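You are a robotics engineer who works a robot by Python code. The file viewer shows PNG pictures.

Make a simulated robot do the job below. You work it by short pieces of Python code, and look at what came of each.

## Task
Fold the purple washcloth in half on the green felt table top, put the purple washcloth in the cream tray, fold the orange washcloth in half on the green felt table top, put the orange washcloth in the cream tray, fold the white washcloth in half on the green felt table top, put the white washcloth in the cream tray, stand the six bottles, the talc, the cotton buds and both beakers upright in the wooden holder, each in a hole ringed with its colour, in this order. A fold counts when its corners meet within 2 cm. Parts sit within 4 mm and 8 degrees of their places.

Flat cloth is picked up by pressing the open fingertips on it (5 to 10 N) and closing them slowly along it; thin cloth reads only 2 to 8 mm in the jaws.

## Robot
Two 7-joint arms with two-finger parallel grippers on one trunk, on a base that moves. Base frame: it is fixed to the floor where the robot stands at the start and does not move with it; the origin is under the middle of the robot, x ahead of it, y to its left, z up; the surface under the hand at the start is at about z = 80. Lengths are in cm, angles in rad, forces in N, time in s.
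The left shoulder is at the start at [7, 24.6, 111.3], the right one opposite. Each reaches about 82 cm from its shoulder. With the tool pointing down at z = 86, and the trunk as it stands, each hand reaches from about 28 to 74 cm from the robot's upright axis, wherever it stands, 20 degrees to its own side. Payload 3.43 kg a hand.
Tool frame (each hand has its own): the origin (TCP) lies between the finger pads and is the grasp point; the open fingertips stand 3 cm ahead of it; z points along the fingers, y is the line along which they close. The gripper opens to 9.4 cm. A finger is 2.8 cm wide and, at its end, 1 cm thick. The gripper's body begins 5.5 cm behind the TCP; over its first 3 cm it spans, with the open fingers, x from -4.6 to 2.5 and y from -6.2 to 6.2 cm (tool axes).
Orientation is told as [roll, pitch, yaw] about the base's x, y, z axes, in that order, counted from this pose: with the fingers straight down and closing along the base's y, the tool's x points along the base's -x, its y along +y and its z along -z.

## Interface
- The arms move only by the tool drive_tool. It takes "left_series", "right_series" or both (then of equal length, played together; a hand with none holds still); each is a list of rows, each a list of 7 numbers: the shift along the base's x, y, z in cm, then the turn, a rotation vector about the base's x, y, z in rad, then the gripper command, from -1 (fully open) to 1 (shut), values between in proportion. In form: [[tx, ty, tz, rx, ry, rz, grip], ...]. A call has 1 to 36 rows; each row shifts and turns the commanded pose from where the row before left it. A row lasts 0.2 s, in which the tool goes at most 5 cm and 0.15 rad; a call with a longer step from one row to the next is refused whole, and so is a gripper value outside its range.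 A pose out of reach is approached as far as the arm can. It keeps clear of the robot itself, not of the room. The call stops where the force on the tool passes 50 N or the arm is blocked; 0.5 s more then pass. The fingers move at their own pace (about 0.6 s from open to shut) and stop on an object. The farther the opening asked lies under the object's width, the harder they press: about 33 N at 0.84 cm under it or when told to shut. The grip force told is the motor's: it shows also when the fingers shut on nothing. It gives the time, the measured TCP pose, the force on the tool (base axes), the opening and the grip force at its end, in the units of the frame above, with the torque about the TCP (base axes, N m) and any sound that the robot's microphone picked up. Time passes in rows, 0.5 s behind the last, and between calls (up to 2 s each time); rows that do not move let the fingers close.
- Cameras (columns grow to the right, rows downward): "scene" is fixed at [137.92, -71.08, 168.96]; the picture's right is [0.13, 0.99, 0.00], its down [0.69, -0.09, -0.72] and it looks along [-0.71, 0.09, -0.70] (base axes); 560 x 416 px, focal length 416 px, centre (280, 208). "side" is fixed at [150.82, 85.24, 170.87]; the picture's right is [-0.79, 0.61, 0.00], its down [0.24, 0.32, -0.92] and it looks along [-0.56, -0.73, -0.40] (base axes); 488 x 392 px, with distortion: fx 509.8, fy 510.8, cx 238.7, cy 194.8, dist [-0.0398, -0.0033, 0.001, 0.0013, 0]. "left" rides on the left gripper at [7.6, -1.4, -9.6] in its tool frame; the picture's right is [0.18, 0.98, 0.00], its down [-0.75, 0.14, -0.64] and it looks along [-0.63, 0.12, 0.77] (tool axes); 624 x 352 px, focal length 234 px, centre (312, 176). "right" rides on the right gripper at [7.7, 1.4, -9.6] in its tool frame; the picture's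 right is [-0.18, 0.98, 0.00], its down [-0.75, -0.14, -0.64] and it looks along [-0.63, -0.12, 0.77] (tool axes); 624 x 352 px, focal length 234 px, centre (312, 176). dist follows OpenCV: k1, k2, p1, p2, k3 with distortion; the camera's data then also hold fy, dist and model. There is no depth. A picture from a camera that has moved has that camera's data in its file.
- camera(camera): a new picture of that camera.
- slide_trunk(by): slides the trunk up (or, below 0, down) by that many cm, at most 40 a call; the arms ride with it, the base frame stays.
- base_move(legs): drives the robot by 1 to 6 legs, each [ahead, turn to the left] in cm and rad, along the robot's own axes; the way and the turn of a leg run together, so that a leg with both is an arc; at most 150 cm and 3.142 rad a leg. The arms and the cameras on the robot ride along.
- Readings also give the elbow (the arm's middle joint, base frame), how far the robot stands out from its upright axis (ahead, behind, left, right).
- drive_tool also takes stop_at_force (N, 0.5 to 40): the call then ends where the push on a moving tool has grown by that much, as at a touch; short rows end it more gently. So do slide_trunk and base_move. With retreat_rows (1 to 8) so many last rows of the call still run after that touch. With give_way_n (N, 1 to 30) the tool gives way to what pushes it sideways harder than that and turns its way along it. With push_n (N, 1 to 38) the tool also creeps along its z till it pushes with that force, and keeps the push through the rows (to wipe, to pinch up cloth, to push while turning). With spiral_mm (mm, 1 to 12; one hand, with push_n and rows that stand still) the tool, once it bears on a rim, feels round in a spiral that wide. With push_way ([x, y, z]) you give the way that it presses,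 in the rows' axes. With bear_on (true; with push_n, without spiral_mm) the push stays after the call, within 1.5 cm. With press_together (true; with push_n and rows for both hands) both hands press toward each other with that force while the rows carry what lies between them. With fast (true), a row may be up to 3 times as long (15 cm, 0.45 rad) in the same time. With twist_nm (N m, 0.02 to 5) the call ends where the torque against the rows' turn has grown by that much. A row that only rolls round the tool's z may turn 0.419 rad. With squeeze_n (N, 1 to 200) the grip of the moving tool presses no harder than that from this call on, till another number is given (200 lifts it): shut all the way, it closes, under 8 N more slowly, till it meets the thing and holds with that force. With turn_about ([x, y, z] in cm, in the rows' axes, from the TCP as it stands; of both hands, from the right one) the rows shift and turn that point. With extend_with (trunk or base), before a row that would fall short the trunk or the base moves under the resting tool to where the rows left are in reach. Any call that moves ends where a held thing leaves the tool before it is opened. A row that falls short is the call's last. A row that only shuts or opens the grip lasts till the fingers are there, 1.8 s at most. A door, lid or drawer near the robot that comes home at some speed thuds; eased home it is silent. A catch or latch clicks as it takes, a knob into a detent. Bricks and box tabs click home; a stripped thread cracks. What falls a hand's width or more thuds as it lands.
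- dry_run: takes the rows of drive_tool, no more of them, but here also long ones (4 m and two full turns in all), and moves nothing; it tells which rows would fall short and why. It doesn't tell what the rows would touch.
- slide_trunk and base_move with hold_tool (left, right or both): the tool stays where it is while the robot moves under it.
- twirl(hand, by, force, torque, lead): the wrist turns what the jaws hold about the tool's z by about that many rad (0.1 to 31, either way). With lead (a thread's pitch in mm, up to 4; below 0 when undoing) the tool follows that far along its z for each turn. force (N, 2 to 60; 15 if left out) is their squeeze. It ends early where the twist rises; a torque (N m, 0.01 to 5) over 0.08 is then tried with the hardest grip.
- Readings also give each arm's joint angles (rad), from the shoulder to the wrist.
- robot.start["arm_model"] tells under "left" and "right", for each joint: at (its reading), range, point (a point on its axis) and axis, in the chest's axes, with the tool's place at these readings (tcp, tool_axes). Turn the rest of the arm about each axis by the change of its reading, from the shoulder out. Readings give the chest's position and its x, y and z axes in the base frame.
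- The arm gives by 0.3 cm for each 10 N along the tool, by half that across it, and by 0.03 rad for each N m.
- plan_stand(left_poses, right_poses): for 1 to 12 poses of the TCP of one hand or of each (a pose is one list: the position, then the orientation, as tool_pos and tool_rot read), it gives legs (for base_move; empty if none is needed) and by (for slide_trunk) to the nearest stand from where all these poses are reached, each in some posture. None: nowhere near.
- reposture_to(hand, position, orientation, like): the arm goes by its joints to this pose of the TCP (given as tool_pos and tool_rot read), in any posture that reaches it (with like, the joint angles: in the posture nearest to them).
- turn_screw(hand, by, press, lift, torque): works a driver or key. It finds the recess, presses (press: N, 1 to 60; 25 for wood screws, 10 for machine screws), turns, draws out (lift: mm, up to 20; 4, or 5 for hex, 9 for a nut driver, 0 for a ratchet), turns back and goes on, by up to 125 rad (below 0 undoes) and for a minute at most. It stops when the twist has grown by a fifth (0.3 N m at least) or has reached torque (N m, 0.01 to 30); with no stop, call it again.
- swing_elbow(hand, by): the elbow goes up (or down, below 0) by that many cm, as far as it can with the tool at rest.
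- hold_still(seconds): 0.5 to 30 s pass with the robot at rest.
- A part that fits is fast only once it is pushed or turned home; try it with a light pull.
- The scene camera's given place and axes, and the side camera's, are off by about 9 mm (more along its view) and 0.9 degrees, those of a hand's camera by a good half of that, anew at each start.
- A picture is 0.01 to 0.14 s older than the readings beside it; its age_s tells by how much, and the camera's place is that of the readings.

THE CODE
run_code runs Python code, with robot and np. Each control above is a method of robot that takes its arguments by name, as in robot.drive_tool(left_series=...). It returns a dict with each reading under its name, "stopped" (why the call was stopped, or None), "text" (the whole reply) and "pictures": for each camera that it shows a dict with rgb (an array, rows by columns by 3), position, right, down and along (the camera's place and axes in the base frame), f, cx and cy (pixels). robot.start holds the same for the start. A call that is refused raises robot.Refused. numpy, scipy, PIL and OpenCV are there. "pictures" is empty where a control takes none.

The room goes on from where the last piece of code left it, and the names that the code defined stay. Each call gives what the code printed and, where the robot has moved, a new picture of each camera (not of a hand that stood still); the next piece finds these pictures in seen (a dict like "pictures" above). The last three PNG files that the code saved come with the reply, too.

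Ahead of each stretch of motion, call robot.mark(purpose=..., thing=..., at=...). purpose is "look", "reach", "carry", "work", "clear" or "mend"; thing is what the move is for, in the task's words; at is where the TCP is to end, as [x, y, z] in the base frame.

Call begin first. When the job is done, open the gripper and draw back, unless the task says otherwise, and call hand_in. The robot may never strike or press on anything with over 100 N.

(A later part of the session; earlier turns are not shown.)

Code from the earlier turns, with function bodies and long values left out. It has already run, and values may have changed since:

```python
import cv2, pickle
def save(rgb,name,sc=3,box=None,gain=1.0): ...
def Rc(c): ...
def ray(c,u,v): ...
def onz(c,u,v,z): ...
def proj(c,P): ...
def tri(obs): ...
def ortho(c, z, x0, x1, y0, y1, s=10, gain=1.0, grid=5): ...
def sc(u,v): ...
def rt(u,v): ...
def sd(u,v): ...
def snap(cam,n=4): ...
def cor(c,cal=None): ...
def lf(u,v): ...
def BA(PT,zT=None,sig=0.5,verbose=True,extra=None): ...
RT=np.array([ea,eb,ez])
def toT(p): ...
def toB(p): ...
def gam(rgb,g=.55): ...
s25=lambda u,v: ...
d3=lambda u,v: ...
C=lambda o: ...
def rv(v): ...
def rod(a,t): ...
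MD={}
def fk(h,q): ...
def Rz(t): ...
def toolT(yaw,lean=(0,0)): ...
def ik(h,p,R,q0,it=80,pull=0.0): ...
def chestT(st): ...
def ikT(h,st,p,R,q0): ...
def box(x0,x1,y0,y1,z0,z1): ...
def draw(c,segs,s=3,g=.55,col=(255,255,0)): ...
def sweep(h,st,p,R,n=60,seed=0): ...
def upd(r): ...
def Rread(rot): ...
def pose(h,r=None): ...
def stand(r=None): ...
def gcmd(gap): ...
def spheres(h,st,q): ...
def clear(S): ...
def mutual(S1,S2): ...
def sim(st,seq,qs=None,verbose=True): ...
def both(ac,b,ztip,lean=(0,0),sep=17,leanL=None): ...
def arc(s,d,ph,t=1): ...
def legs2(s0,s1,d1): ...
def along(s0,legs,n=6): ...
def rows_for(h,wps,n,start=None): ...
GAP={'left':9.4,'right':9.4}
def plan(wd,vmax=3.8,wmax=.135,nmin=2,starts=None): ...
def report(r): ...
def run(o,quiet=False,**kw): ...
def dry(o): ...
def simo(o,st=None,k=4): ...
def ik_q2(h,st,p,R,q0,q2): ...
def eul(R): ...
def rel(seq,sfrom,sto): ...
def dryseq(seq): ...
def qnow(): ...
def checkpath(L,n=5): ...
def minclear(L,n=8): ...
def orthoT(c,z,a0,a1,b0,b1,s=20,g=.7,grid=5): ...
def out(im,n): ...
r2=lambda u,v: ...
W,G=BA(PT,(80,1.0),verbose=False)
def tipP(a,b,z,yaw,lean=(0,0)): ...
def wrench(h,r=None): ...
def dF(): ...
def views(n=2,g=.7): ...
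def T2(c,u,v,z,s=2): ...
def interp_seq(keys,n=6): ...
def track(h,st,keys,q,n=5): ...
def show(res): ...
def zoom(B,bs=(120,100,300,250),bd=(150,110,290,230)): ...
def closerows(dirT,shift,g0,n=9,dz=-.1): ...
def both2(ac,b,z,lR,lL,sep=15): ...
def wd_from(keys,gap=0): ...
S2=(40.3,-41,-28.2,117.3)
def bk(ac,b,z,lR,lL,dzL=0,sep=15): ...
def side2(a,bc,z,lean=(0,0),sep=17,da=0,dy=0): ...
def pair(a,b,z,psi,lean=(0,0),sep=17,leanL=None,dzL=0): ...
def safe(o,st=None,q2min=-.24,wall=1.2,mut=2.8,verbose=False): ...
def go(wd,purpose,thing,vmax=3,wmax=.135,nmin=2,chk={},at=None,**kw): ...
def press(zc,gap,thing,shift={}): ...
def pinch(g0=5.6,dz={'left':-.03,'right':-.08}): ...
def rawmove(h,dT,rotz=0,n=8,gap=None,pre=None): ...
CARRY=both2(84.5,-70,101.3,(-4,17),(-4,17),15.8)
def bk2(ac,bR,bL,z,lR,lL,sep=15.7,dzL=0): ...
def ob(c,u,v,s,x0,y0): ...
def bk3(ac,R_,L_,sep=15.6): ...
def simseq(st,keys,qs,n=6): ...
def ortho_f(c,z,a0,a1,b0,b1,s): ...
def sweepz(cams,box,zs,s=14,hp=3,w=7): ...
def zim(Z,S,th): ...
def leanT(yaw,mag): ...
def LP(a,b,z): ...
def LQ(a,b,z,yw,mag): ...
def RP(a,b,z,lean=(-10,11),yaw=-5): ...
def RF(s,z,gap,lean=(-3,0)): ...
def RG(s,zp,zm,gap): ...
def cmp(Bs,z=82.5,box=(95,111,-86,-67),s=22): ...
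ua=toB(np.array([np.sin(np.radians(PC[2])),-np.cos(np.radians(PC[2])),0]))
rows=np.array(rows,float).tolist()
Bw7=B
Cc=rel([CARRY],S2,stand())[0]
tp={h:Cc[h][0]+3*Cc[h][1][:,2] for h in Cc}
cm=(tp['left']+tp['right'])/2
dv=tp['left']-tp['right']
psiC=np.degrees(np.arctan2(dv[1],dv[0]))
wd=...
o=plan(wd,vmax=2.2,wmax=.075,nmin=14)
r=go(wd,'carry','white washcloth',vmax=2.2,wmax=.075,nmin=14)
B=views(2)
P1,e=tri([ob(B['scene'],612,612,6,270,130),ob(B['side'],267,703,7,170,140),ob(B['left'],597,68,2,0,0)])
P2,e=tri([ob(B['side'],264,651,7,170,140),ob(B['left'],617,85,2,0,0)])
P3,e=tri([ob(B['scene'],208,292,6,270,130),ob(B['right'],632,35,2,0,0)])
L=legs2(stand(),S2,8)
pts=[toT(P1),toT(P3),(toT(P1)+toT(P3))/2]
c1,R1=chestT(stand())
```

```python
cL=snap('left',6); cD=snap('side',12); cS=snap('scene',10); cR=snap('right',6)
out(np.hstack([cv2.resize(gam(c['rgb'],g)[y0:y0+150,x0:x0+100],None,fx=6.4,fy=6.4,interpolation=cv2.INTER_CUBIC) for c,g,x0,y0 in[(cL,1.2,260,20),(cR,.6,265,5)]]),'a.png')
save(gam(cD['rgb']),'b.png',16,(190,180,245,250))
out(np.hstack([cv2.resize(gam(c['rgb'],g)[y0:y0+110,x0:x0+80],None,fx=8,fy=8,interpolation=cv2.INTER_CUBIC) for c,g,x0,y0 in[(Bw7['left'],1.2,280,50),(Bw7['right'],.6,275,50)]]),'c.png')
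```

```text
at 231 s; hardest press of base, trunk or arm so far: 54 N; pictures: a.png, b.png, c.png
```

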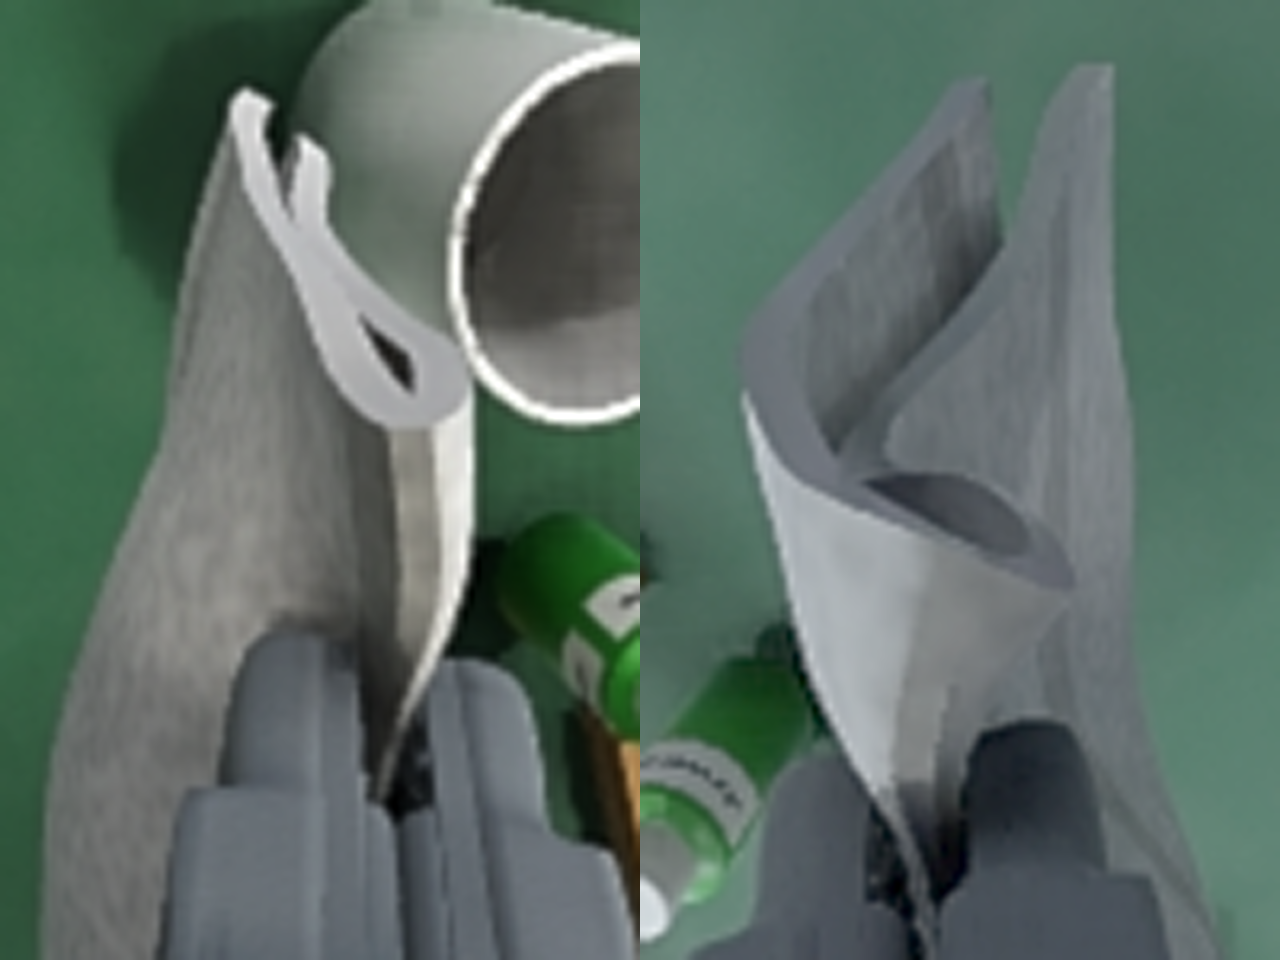

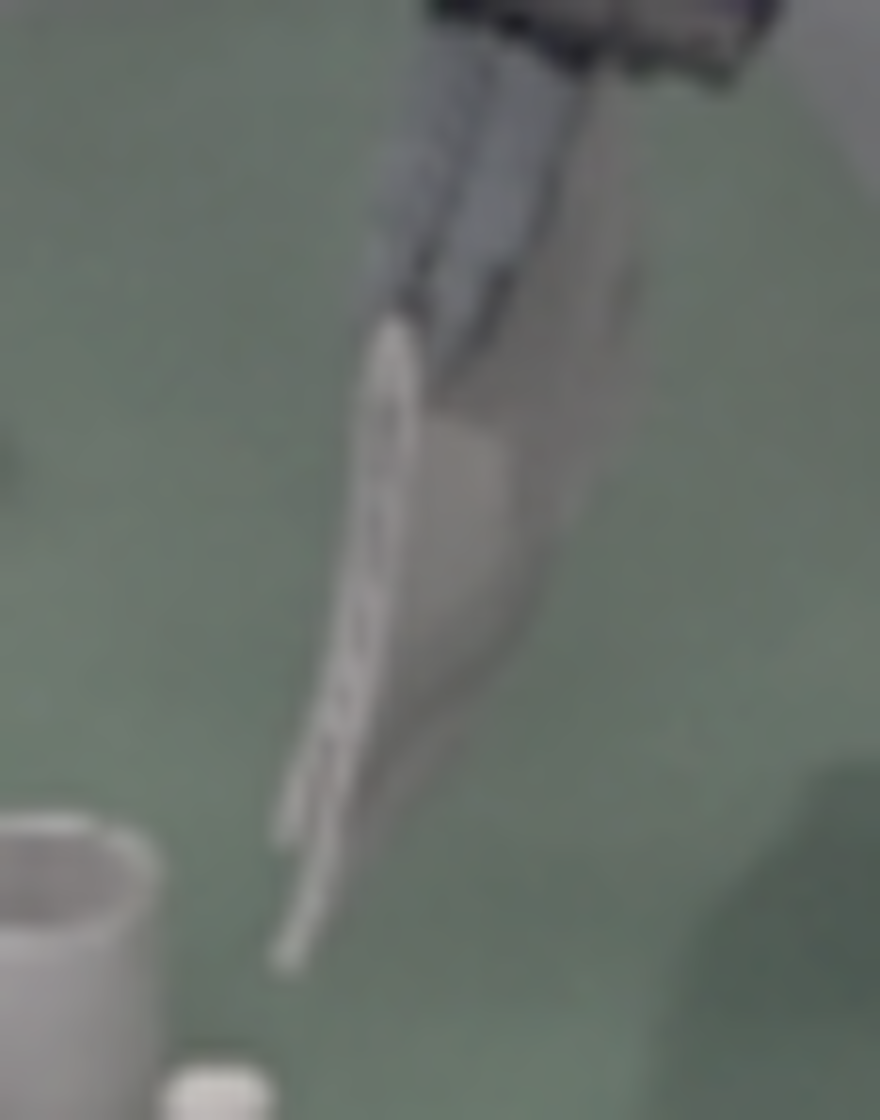

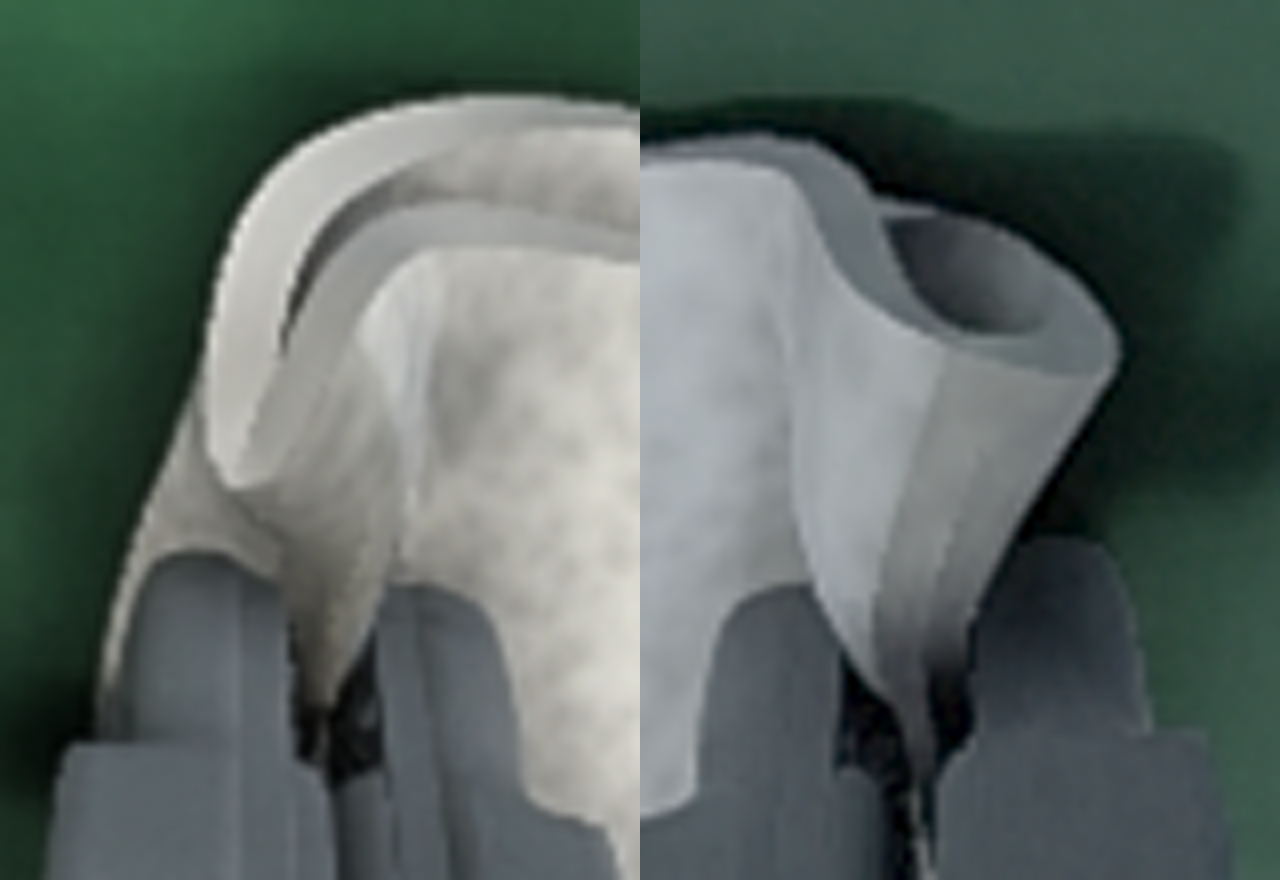

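```python
PSI=62.0; U=np.array([-np.sin(np.radians(PSI)),np.cos(np.radians(PSI))]); C0=np.array([67.3,-27.0])
def WP(u,h,lean,uL=None,hL=None,leanL=None,sep=15.72):
    a=pair(*(C0+U*u),80.22+h,PSI,tuple(U*lean),sep=sep); b=pair(*(C0+U*(u if uL is None else uL)),80.22+(h if hL is None else hL),PSI,tuple(U*(lean if leanL is None else leanL)),sep=sep)
    return {'right':a['right'],'left':b['left']}
cur={h:pose(h) for h in MD}
print(simseq(stand(),[cur,WP(0,12.9,-5),WP(.3,10,-3),WP(5.5,5.5,3),WP(8.6,1.4,5),WP(8.6,1.4,5,uL=10.5,hL=.4,leanL=13)],qnow()))
r=go(wd_from([(.72,WP(0,13.3,-5),0),(1,WP(.4,11.4,-5),0)]),'mend','white washcloth',vmax=1.7,wmax=.06,nmin=12)
def prof(n=8,box=(175,180,275,275)):
    global B
    B=views(2); B['side']=snap('side',n); save(gam(B['side']['rgb']),'b.png',11,box)
prof()
```

```text
({'left': array([ 1.91,  0.25,  0.7 ,  1.7 , -1.1 , -0.66, -1.29]), 'right': array([ 2.22, -0.13,  0.59,  2.02, -0.95, -0.62,  1.18])}, {'q2L': -0.16, 'q2R': -0.13, 'q4': 1.0, 'mut': 4.4, 'wall': 15.4, 'e': 0.01})
safe True {'q2': -0.16, 'wall': 15.4, 'rail': 12.0, 'mut': 4.4, 'e': 0.01, 'q4': 1.0}
dry: 13 rows; every row is in reach
t 233.7 stopped: None stand [ 22.6 -45.8  33.  117.3]
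  left tcp [ 70.82 -19.96  94.6 ] tip [ 70.61 -19.84  91.61] gap 0.41 F [5.26 2.47 5.1 ] M [-0.29  0.74  0.11] el [ 41.6 -12.  124.5] q [ 1.89 -0.15  0.9   1.03 -0.46 -1.5  -1.27] {'wall': '57.5sh', 'rail': '51.9sh'}
  right tcp [ 63.46 -33.85  94.58] tip [ 63.23 -33.73  91.59] gap 0.7 F [-0.54 -0.    0.  ] M [ 0.02 -0.13  0.05] el [ 64.7 -60.2 135.2] q [ 2.38  0.43  0.59  2.1  -0.7  -0.91  0.75] {'wall': '15.6sh', 'rail': '12.4sh'}
  > left joints allow a turn about the tool's z of: [1.92, -2.094] / right joints allow a turn about the tool's z of: [3.316, -4.189] / hardest press of base, trunk or arm so far: 54 N / stops so far: 1
at 234 s; hardest press of base, trunk or arm so far: 54 N; pictures: scene, right, left, side, a.png, b.png
```

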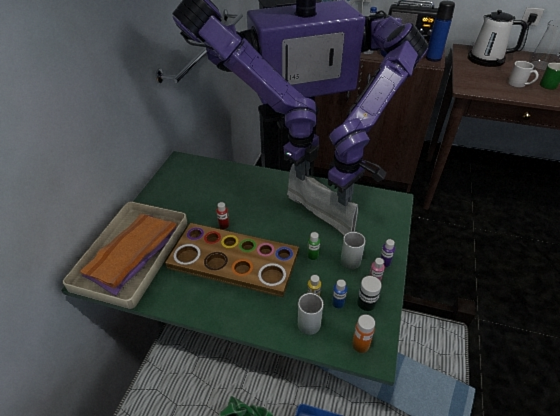

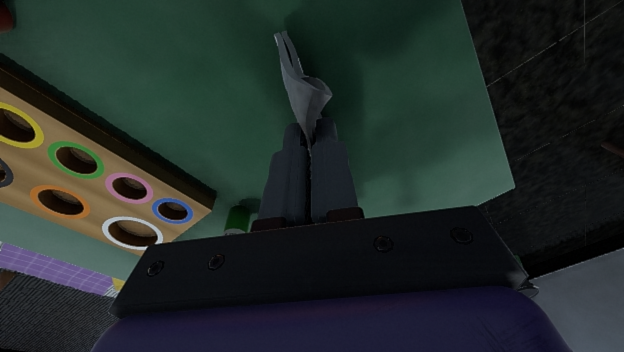

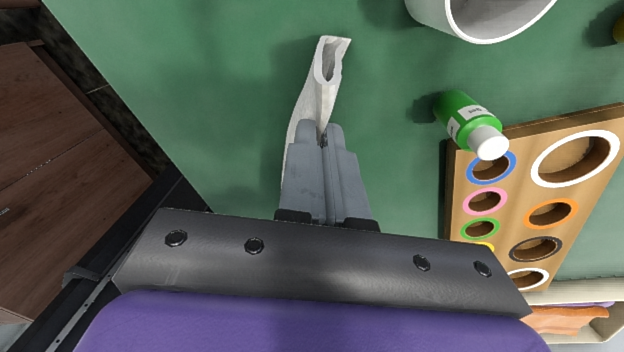

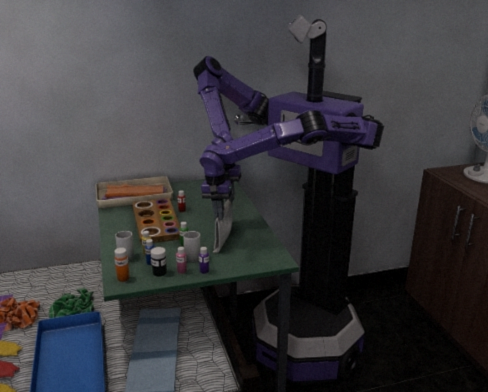

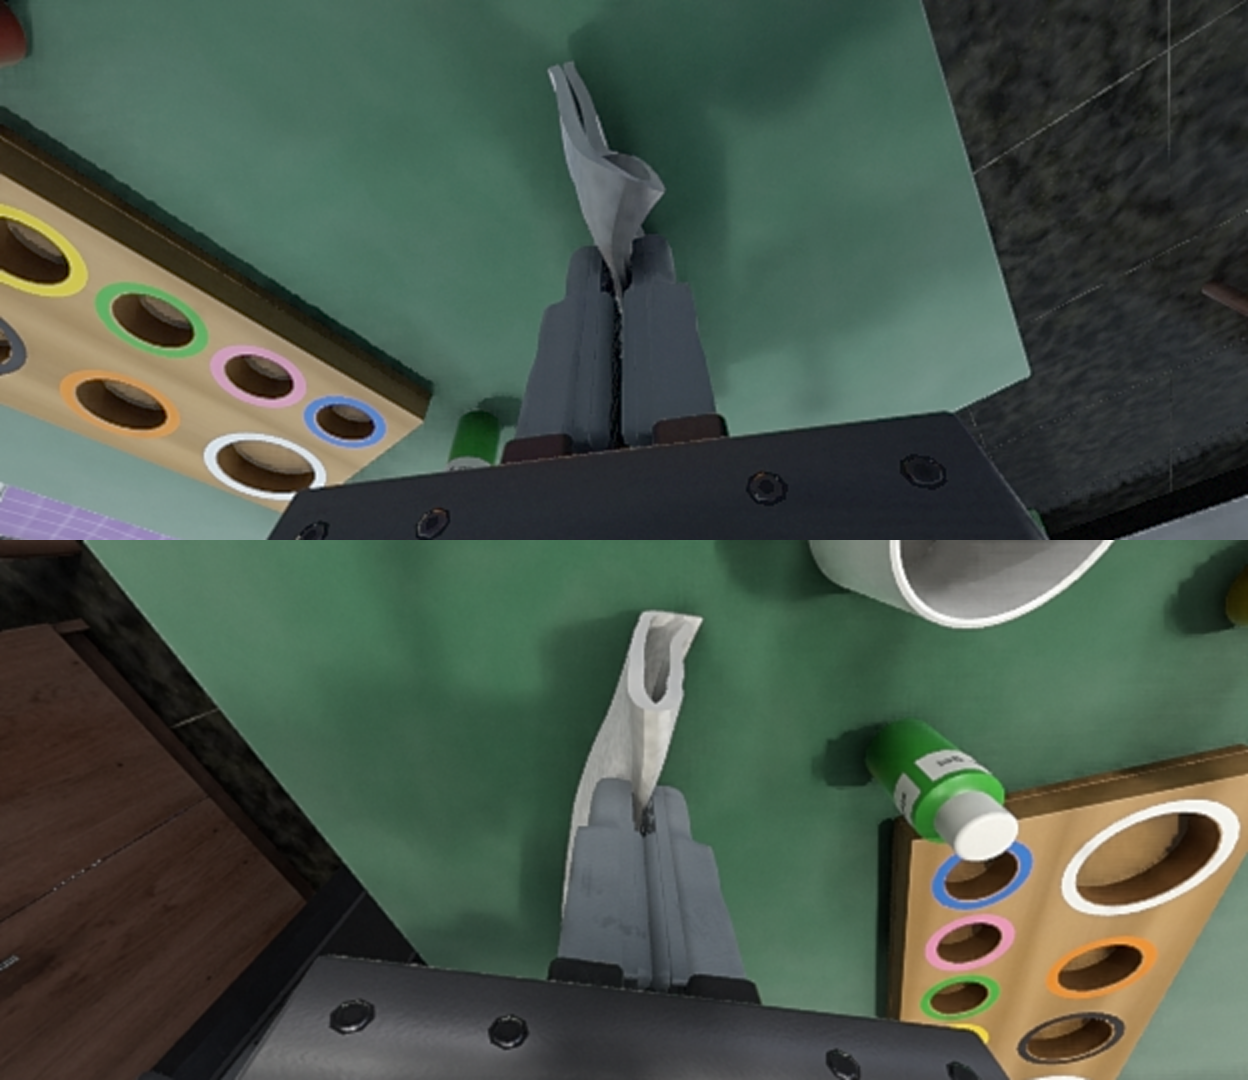

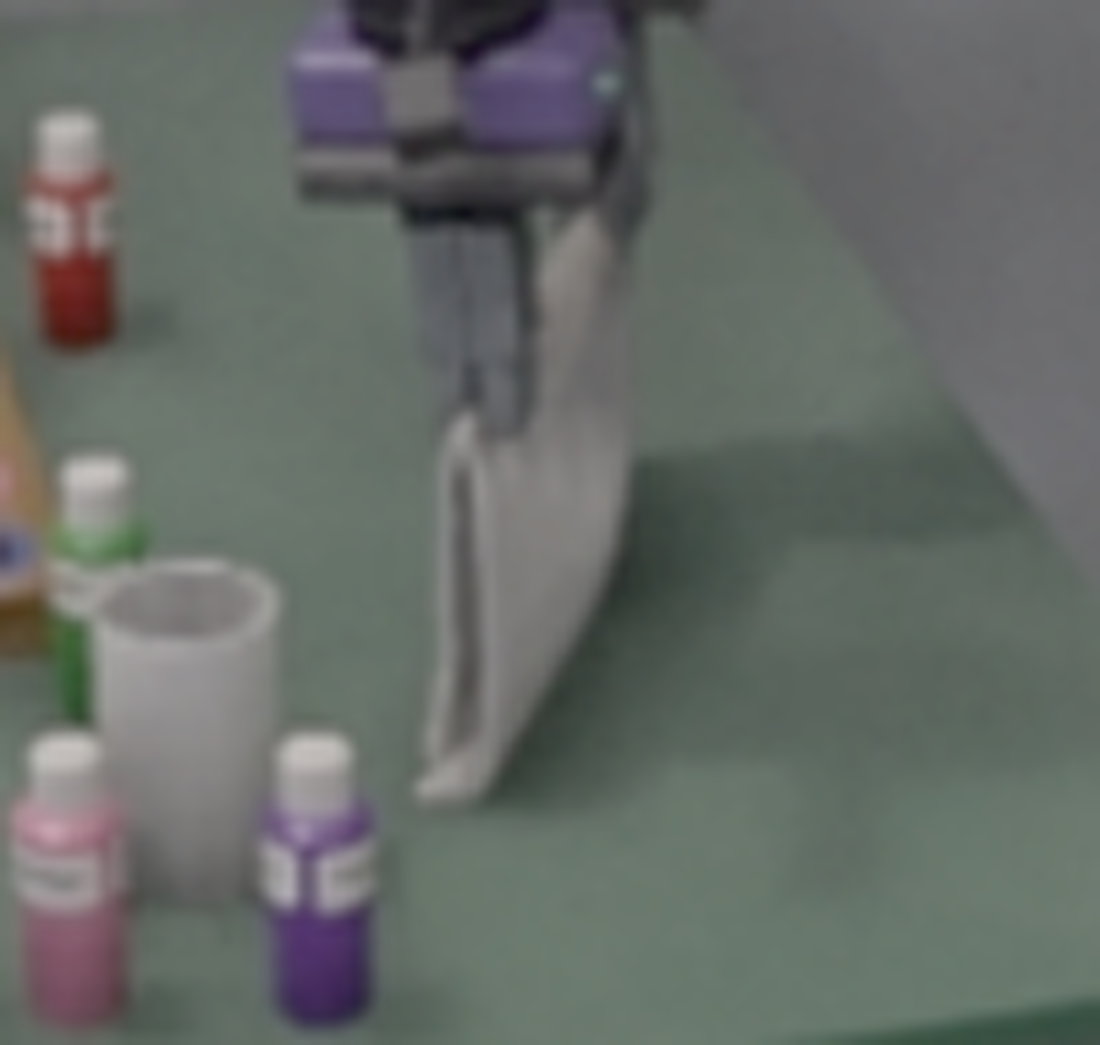

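```python
r=go(wd_from([(1,WP(.15,10.05,-4),0)]),'mend','white washcloth',vmax=.5,wmax=.06,nmin=5)
prof()
save(gam(B['left']['rgb'],1.1),'c.png',9,(275,15,385,125))
```

```text
safe True {'q2': -0.16, 'wall': 15.6, 'rail': 12.4, 'mut': 4.5, 'e': 0.0, 'q4': 1.02}
dry: 5 rows; every row is in reach
t 235.4 stopped: None stand [ 22.6 -45.8  33.  117.4]
  left tcp [ 71.06 -20.09  93.32] tip [ 70.85 -19.97  90.33] gap 0.41 F [4.61 2.74 5.1 ] M [-0.35  0.66  0.1 ] el [ 41.9 -12.3 123.7] q [ 1.86 -0.17  0.89  1.   -0.47 -1.48 -1.28] {'wall': '57.6sh', 'rail': '51.9sh'}
  right tcp [ 63.65 -34.    93.27] tip [ 63.46 -33.9   90.28] gap 0.7 F [0.09 0.04 0.2 ] M [ 0.01 -0.05  0.04] el [ 65.  -59.5 134.8] q [ 2.35  0.41  0.58  2.09 -0.75 -0.87  0.76] {'wall': '15.6sh', 'rail': '12.4sh'}
  > left joints allow a turn about the tool's z of: [1.92, -2.269] / right joints allow a turn about the tool's z of: [3.316, -4.189] / hardest press of base, trunk or arm so far: 54 N / stops so far: 1
at 235 s; hardest press of base, trunk or arm so far: 54 N; pictures: scene, right, left, side, a.png, b.png, c.png
```

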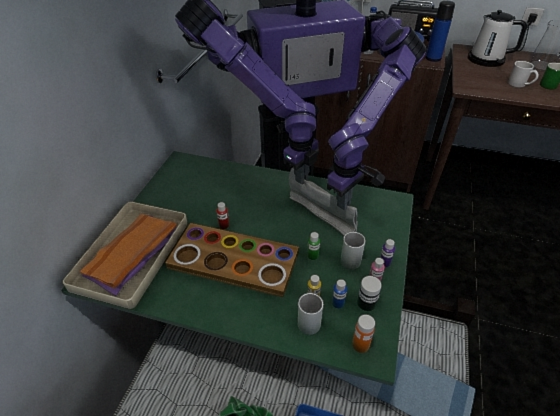

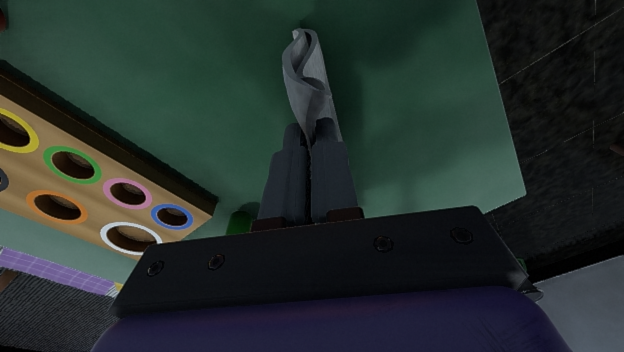

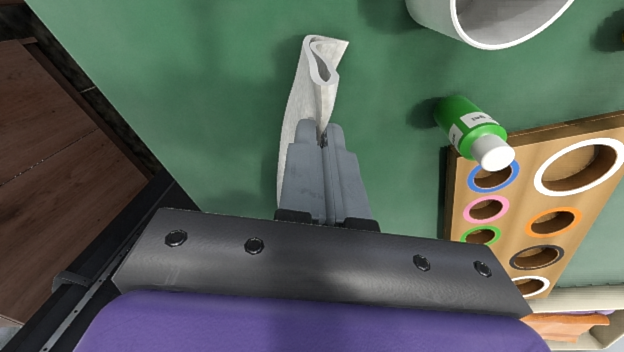

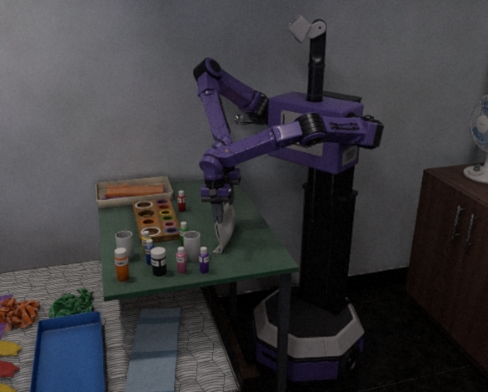

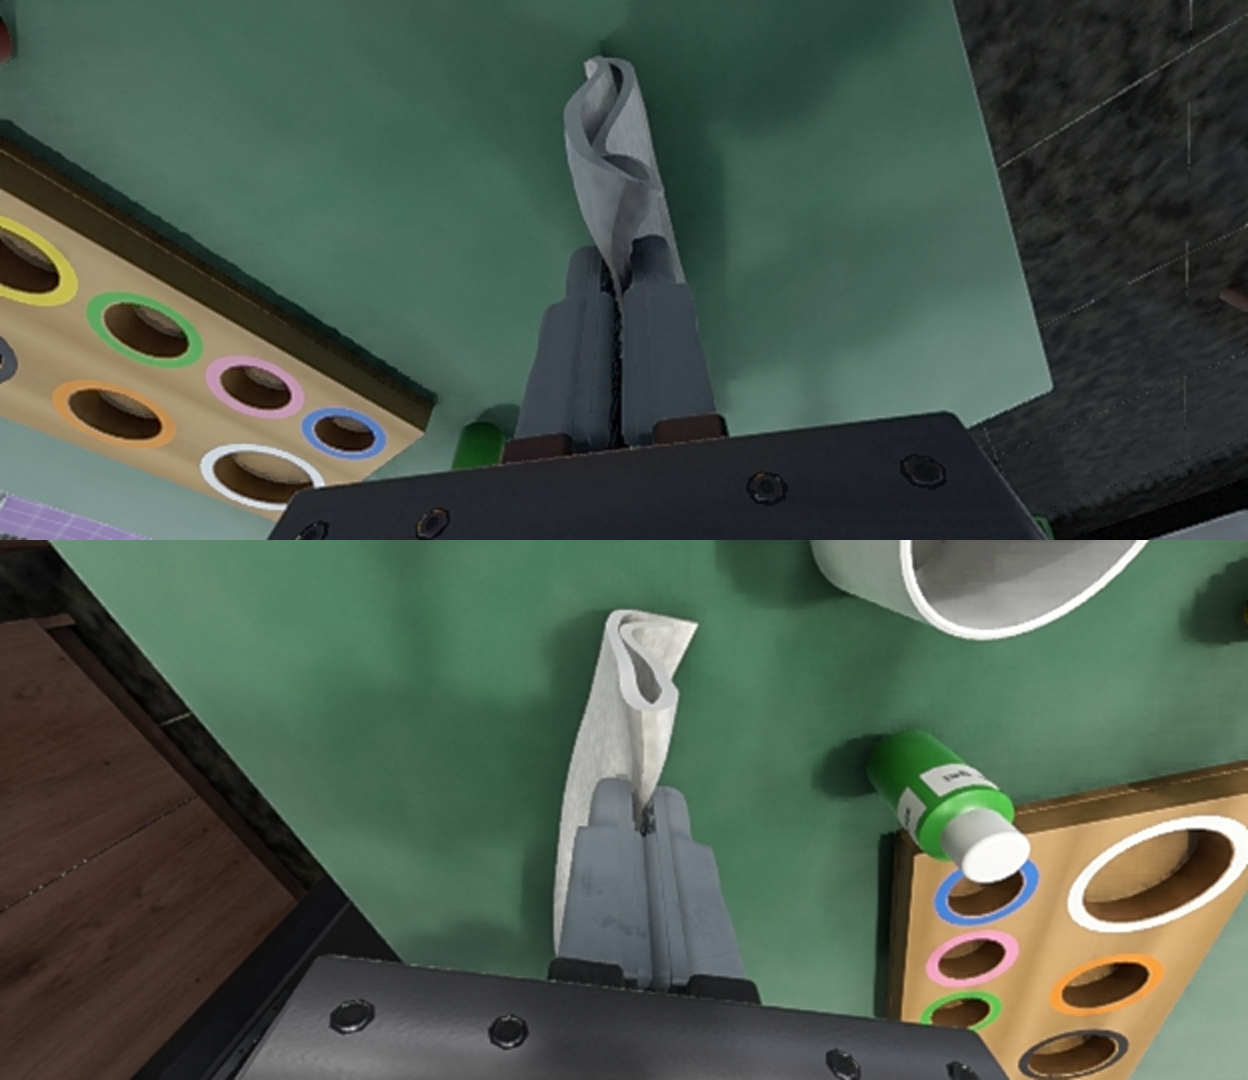

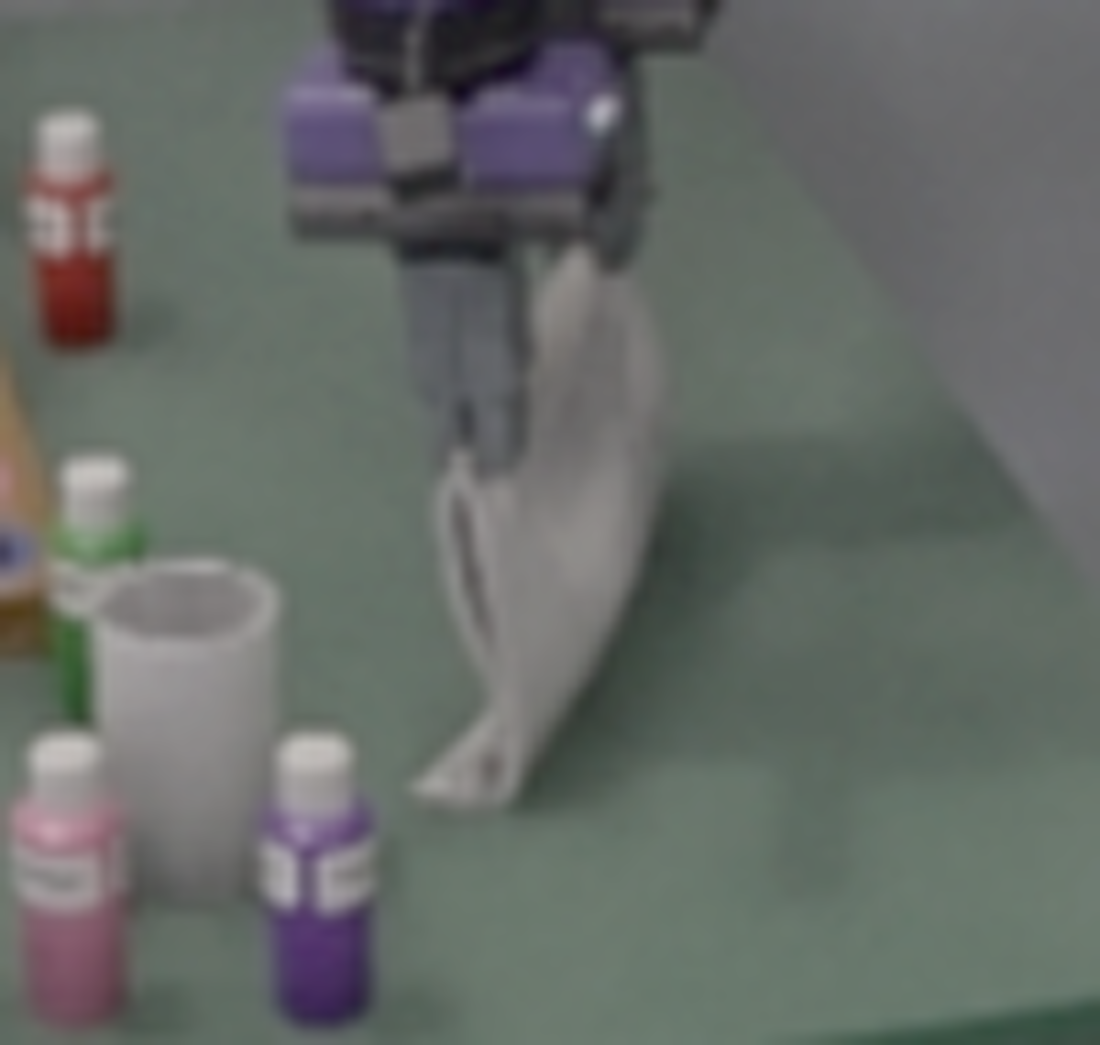

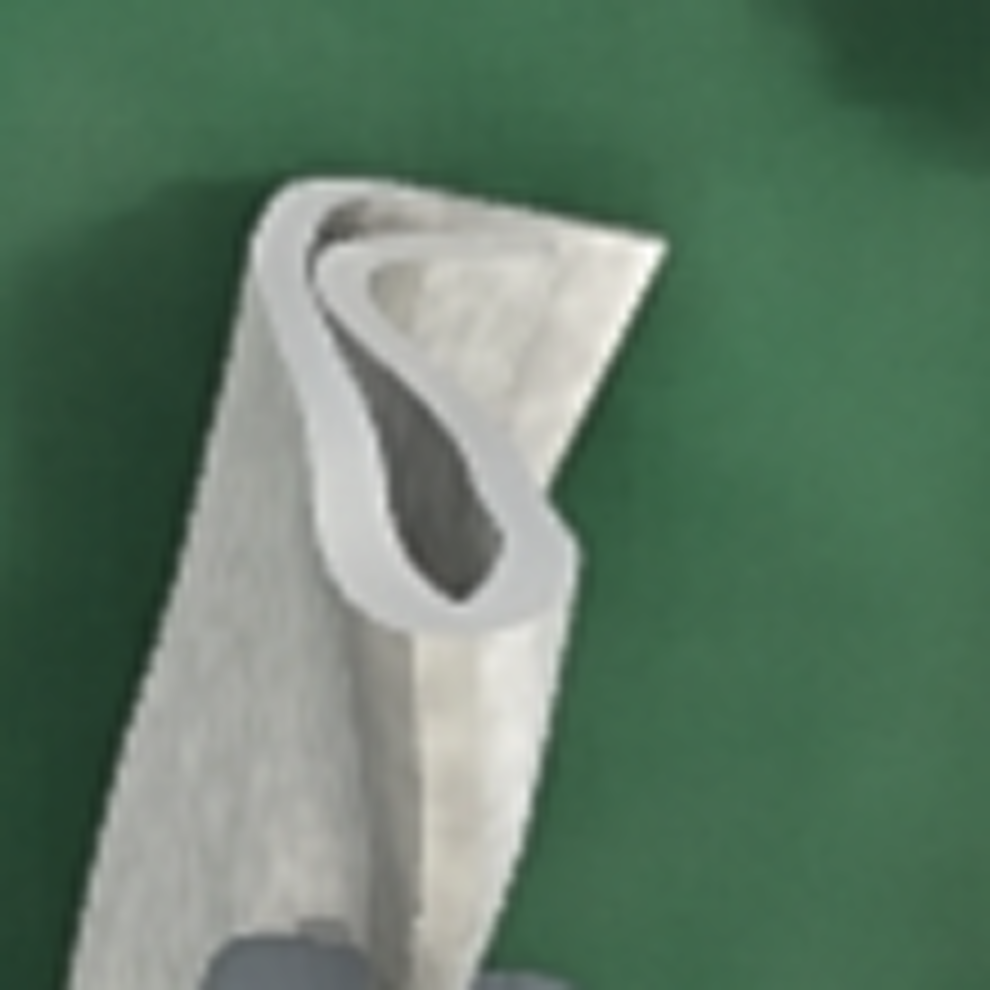

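```python
r=go(wd_from([(.5,WP(.1,11.15,-3.5,uL=-.2,hL=11.3),0),(1,WP(-.2,11.0,-3,uL=-1.25,hL=11.1,leanL=-2),0)]),'mend','white washcloth',vmax=.55,wmax=.06,nmin=6)
prof()
save(gam(B['left']['rgb'],1.3),'c.png',9,(275,15,385,125))
```

```text
safe True {'q2': -0.17, 'wall': 15.6, 'rail': 12.4, 'mut': 4.5, 'e': 0.0, 'q4': 0.98}
dry: 7 rows; every row is in reach
t 237.1 stopped: None stand [ 22.6 -45.8  33.  117.4]
  left tcp [ 72.21 -20.7   94.25] tip [ 72.12 -20.65  91.25] gap 0.41 F [4.79 2.28 4.9 ] M [-0.26  0.74  0.07] el [ 41.9 -12.3 123.5] q [ 1.85 -0.17  0.93  0.98 -0.5  -1.47 -1.28] {'wall': '57.6sh', 'rail': '51.9sh'}
  right tcp [ 63.96 -34.08  94.19] tip [ 63.82 -34.01  91.19] gap 0.7 F [-0.65 -0.26 -0.1 ] M [ 0.04 -0.13  0.04] el [ 64.5 -59.7 135.5] q [ 2.38  0.4   0.58  2.1  -0.73 -0.9   0.77] {'wall': '15.6sh', 'rail': '12.5sh'}
  > left joints allow a turn about the tool's z of: [1.92, -2.269] / right joints allow a turn about the tool's z of: [3.316, -4.189] / hardest press of base, trunk or arm so far: 54 N / stops so far: 1
at 237 s; hardest press of base, trunk or arm so far: 54 N; pictures: scene, right, left, side, a.png, b.png, c.png
```

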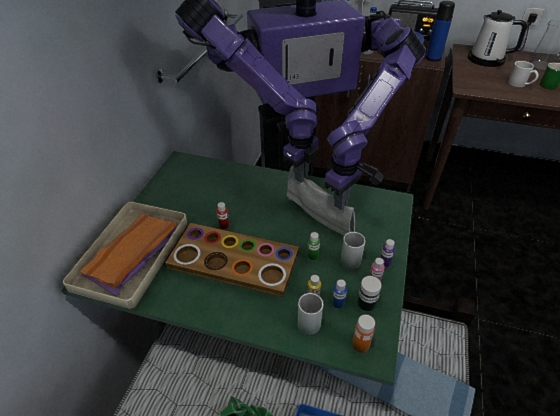

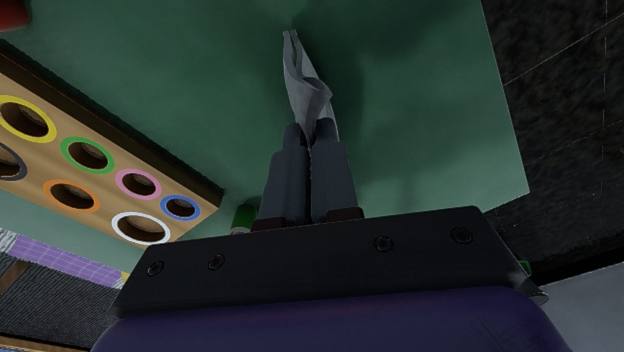

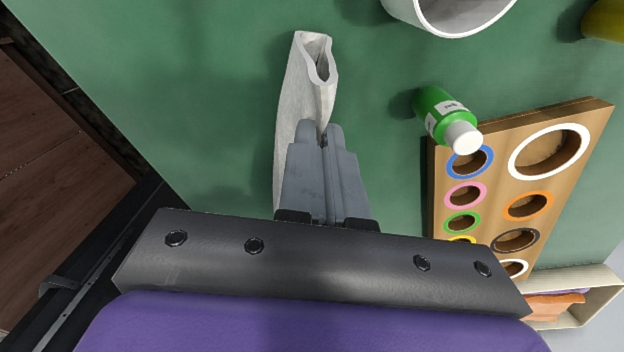

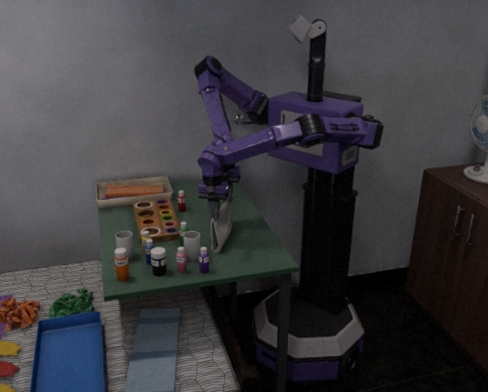

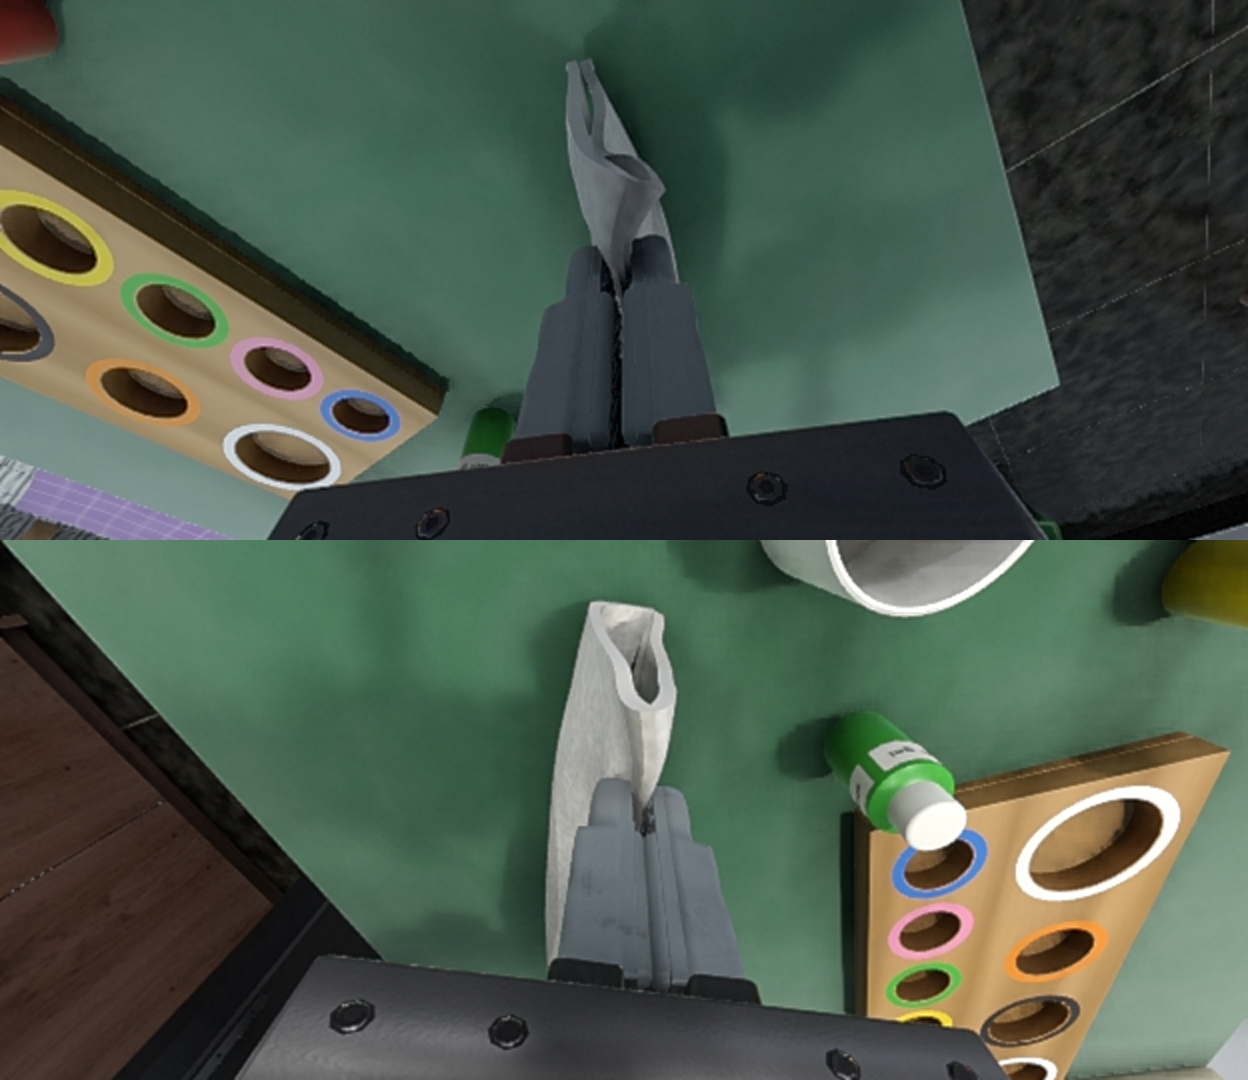

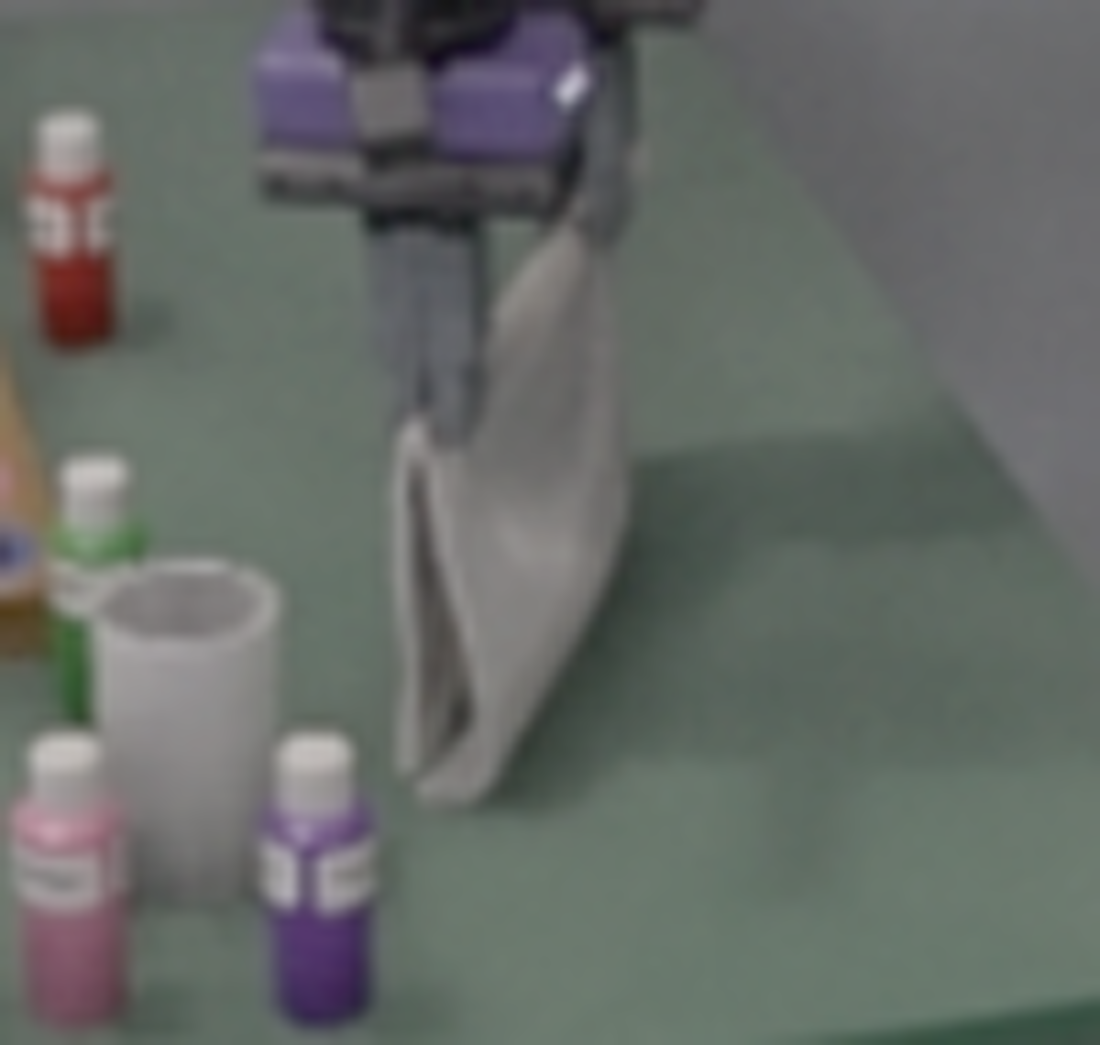

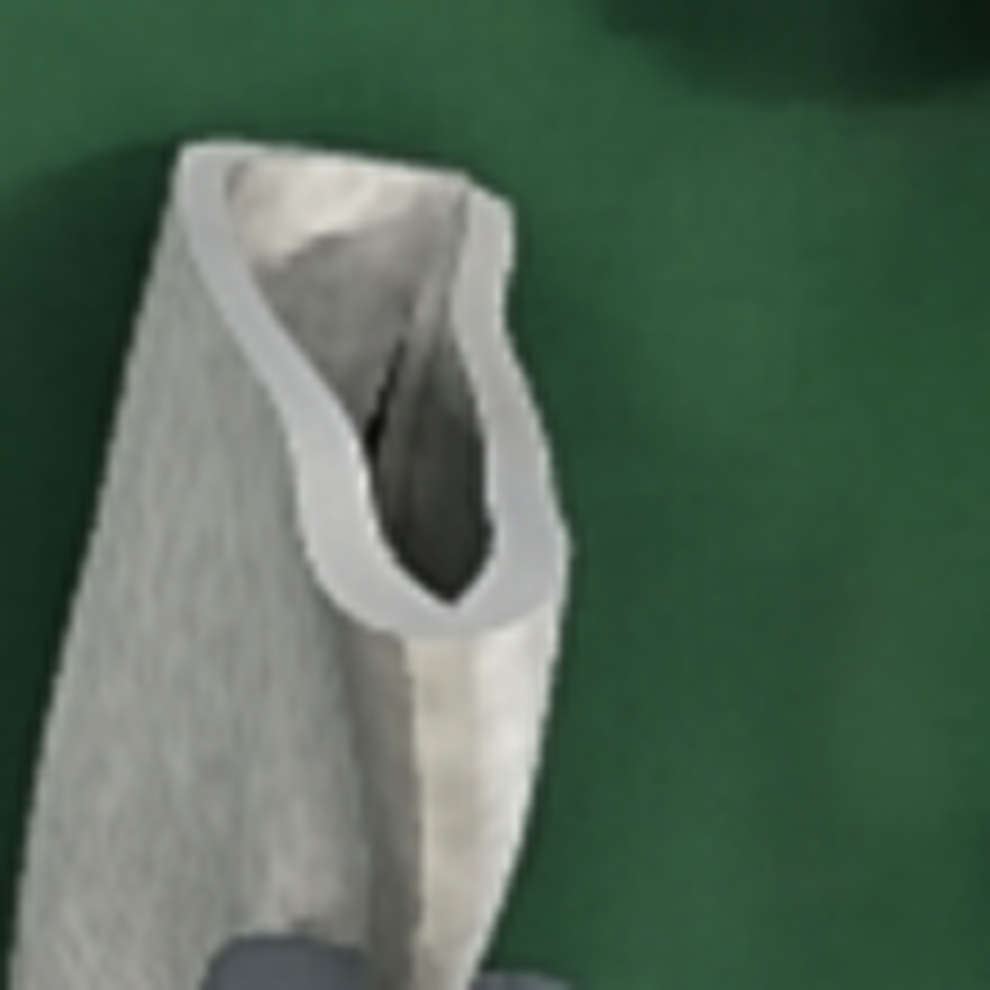

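```python
path=[(.08,.5,10.4,-2),(.24,2.1,9.6,-1),(.46,4.6,7.8,1),(.69,7,5.4,3),(.88,8.7,3,4),(1,9.4,1.4,5)]
wd=wd_from([(t,WP(x-.55,h,l,uL=x-1.6,leanL=l+t*3,sep=15.68),0) for t,x,h,l in path])
r=go(wd,'mend','white washcloth',vmax=1.15,wmax=.06,nmin=14)
prof(box=(190,195,290,280))
def orthoU(c,z,u0,u1,v0,v1,s=38,g=.7):
    "rectified in the crease's own axes: rows = -u (toward the free edge), columns = v (toward the left hand)"
    c=cor(c); V=np.array([np.cos(np.radians(PSI)),np.sin(np.radians(PSI))])
    vv,uu=np.meshgrid(np.arange(v0,v1,1/s),np.arange(u1,u0,-1/s)); P=C0+uu.ravel()[:,None]*U+vv.ravel()[:,None]*V
    uv=proj(c,np.c_[P,np.full(len(P),z)]@RT).astype(np.float32)
    im=gam(cv2.remap(c['rgb'],uv[:,0].reshape(uu.shape),uv[:,1].reshape(uu.shape),cv2.INTER_CUBIC),g).copy()
    for x in np.arange(np.ceil(u0/2)*2,u1,2):
        r_=int((u1-x)*s); cv2.line(im,(0,r_),(im.shape[1],r_),(0,200,200),1); cv2.putText(im,'%g'%x,(2,r_-2),0,.45,(255,255,0),1)
    for x in np.arange(np.ceil(v0/2)*2,v1,2):
        r_=int((x-v0)*s); cv2.line(im,(r_,0),(r_,im.shape[0]),(0,200,200),1); cv2.putText(im,'%g'%x,(r_+2,12),0,.45,(255,255,0),1)
    return im
def oU(): out(np.hstack([orthoU(B['right'],81,-5,15,-16,0),orthoU(B['left'],81,-5,15,0,16,g=1.1)]),'c.png')
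oU()
```

```text
safe True {'q2': -0.17, 'wall': 15.6, 'rail': 12.2, 'mut': 4.5, 'e': 0.01, 'q4': 0.98}
dry: 16 rows; every row is in reach
t 241.1 stopped: None stand [ 22.6 -45.8  33.  117.4]
  left tcp [ 63.65 -16.2   84.63] tip [ 64.01 -16.4   81.66] gap 0.41 F [4.94 2.98 5.7 ] M [-0.18  1.01 -0.04] el [ 37.3  -3.8 124. ] q [ 1.87  0.16  0.78  1.55 -0.94 -0.86 -1.3 ] {'wall': '57.6sh', 'rail': '51.9sh'}
  right tcp [ 55.5  -29.67  84.64] tip [ 55.74 -29.77  81.65] gap 0.7 F [-0.32 -0.02  0.2 ] M [ 0.06 -0.07  0.05] el [ 58.9 -44.8 132.8] q [ 2.23 -0.14  0.6   2.02 -0.96 -0.62  1.2 ] {'wall': '15.8sh', 'rail': '12.2sh'}
  > left joints allow a turn about the tool's z of: [1.92, -3.491] / right joints allow a turn about the tool's z of: [0.698, -4.538] / hardest press of base, trunk or arm so far: 54 N / stops so far: 1
at 241 s; hardest press of base, trunk or arm so far: 54 N; pictures: scene, right, left, side, a.png, b.png, c.png
```

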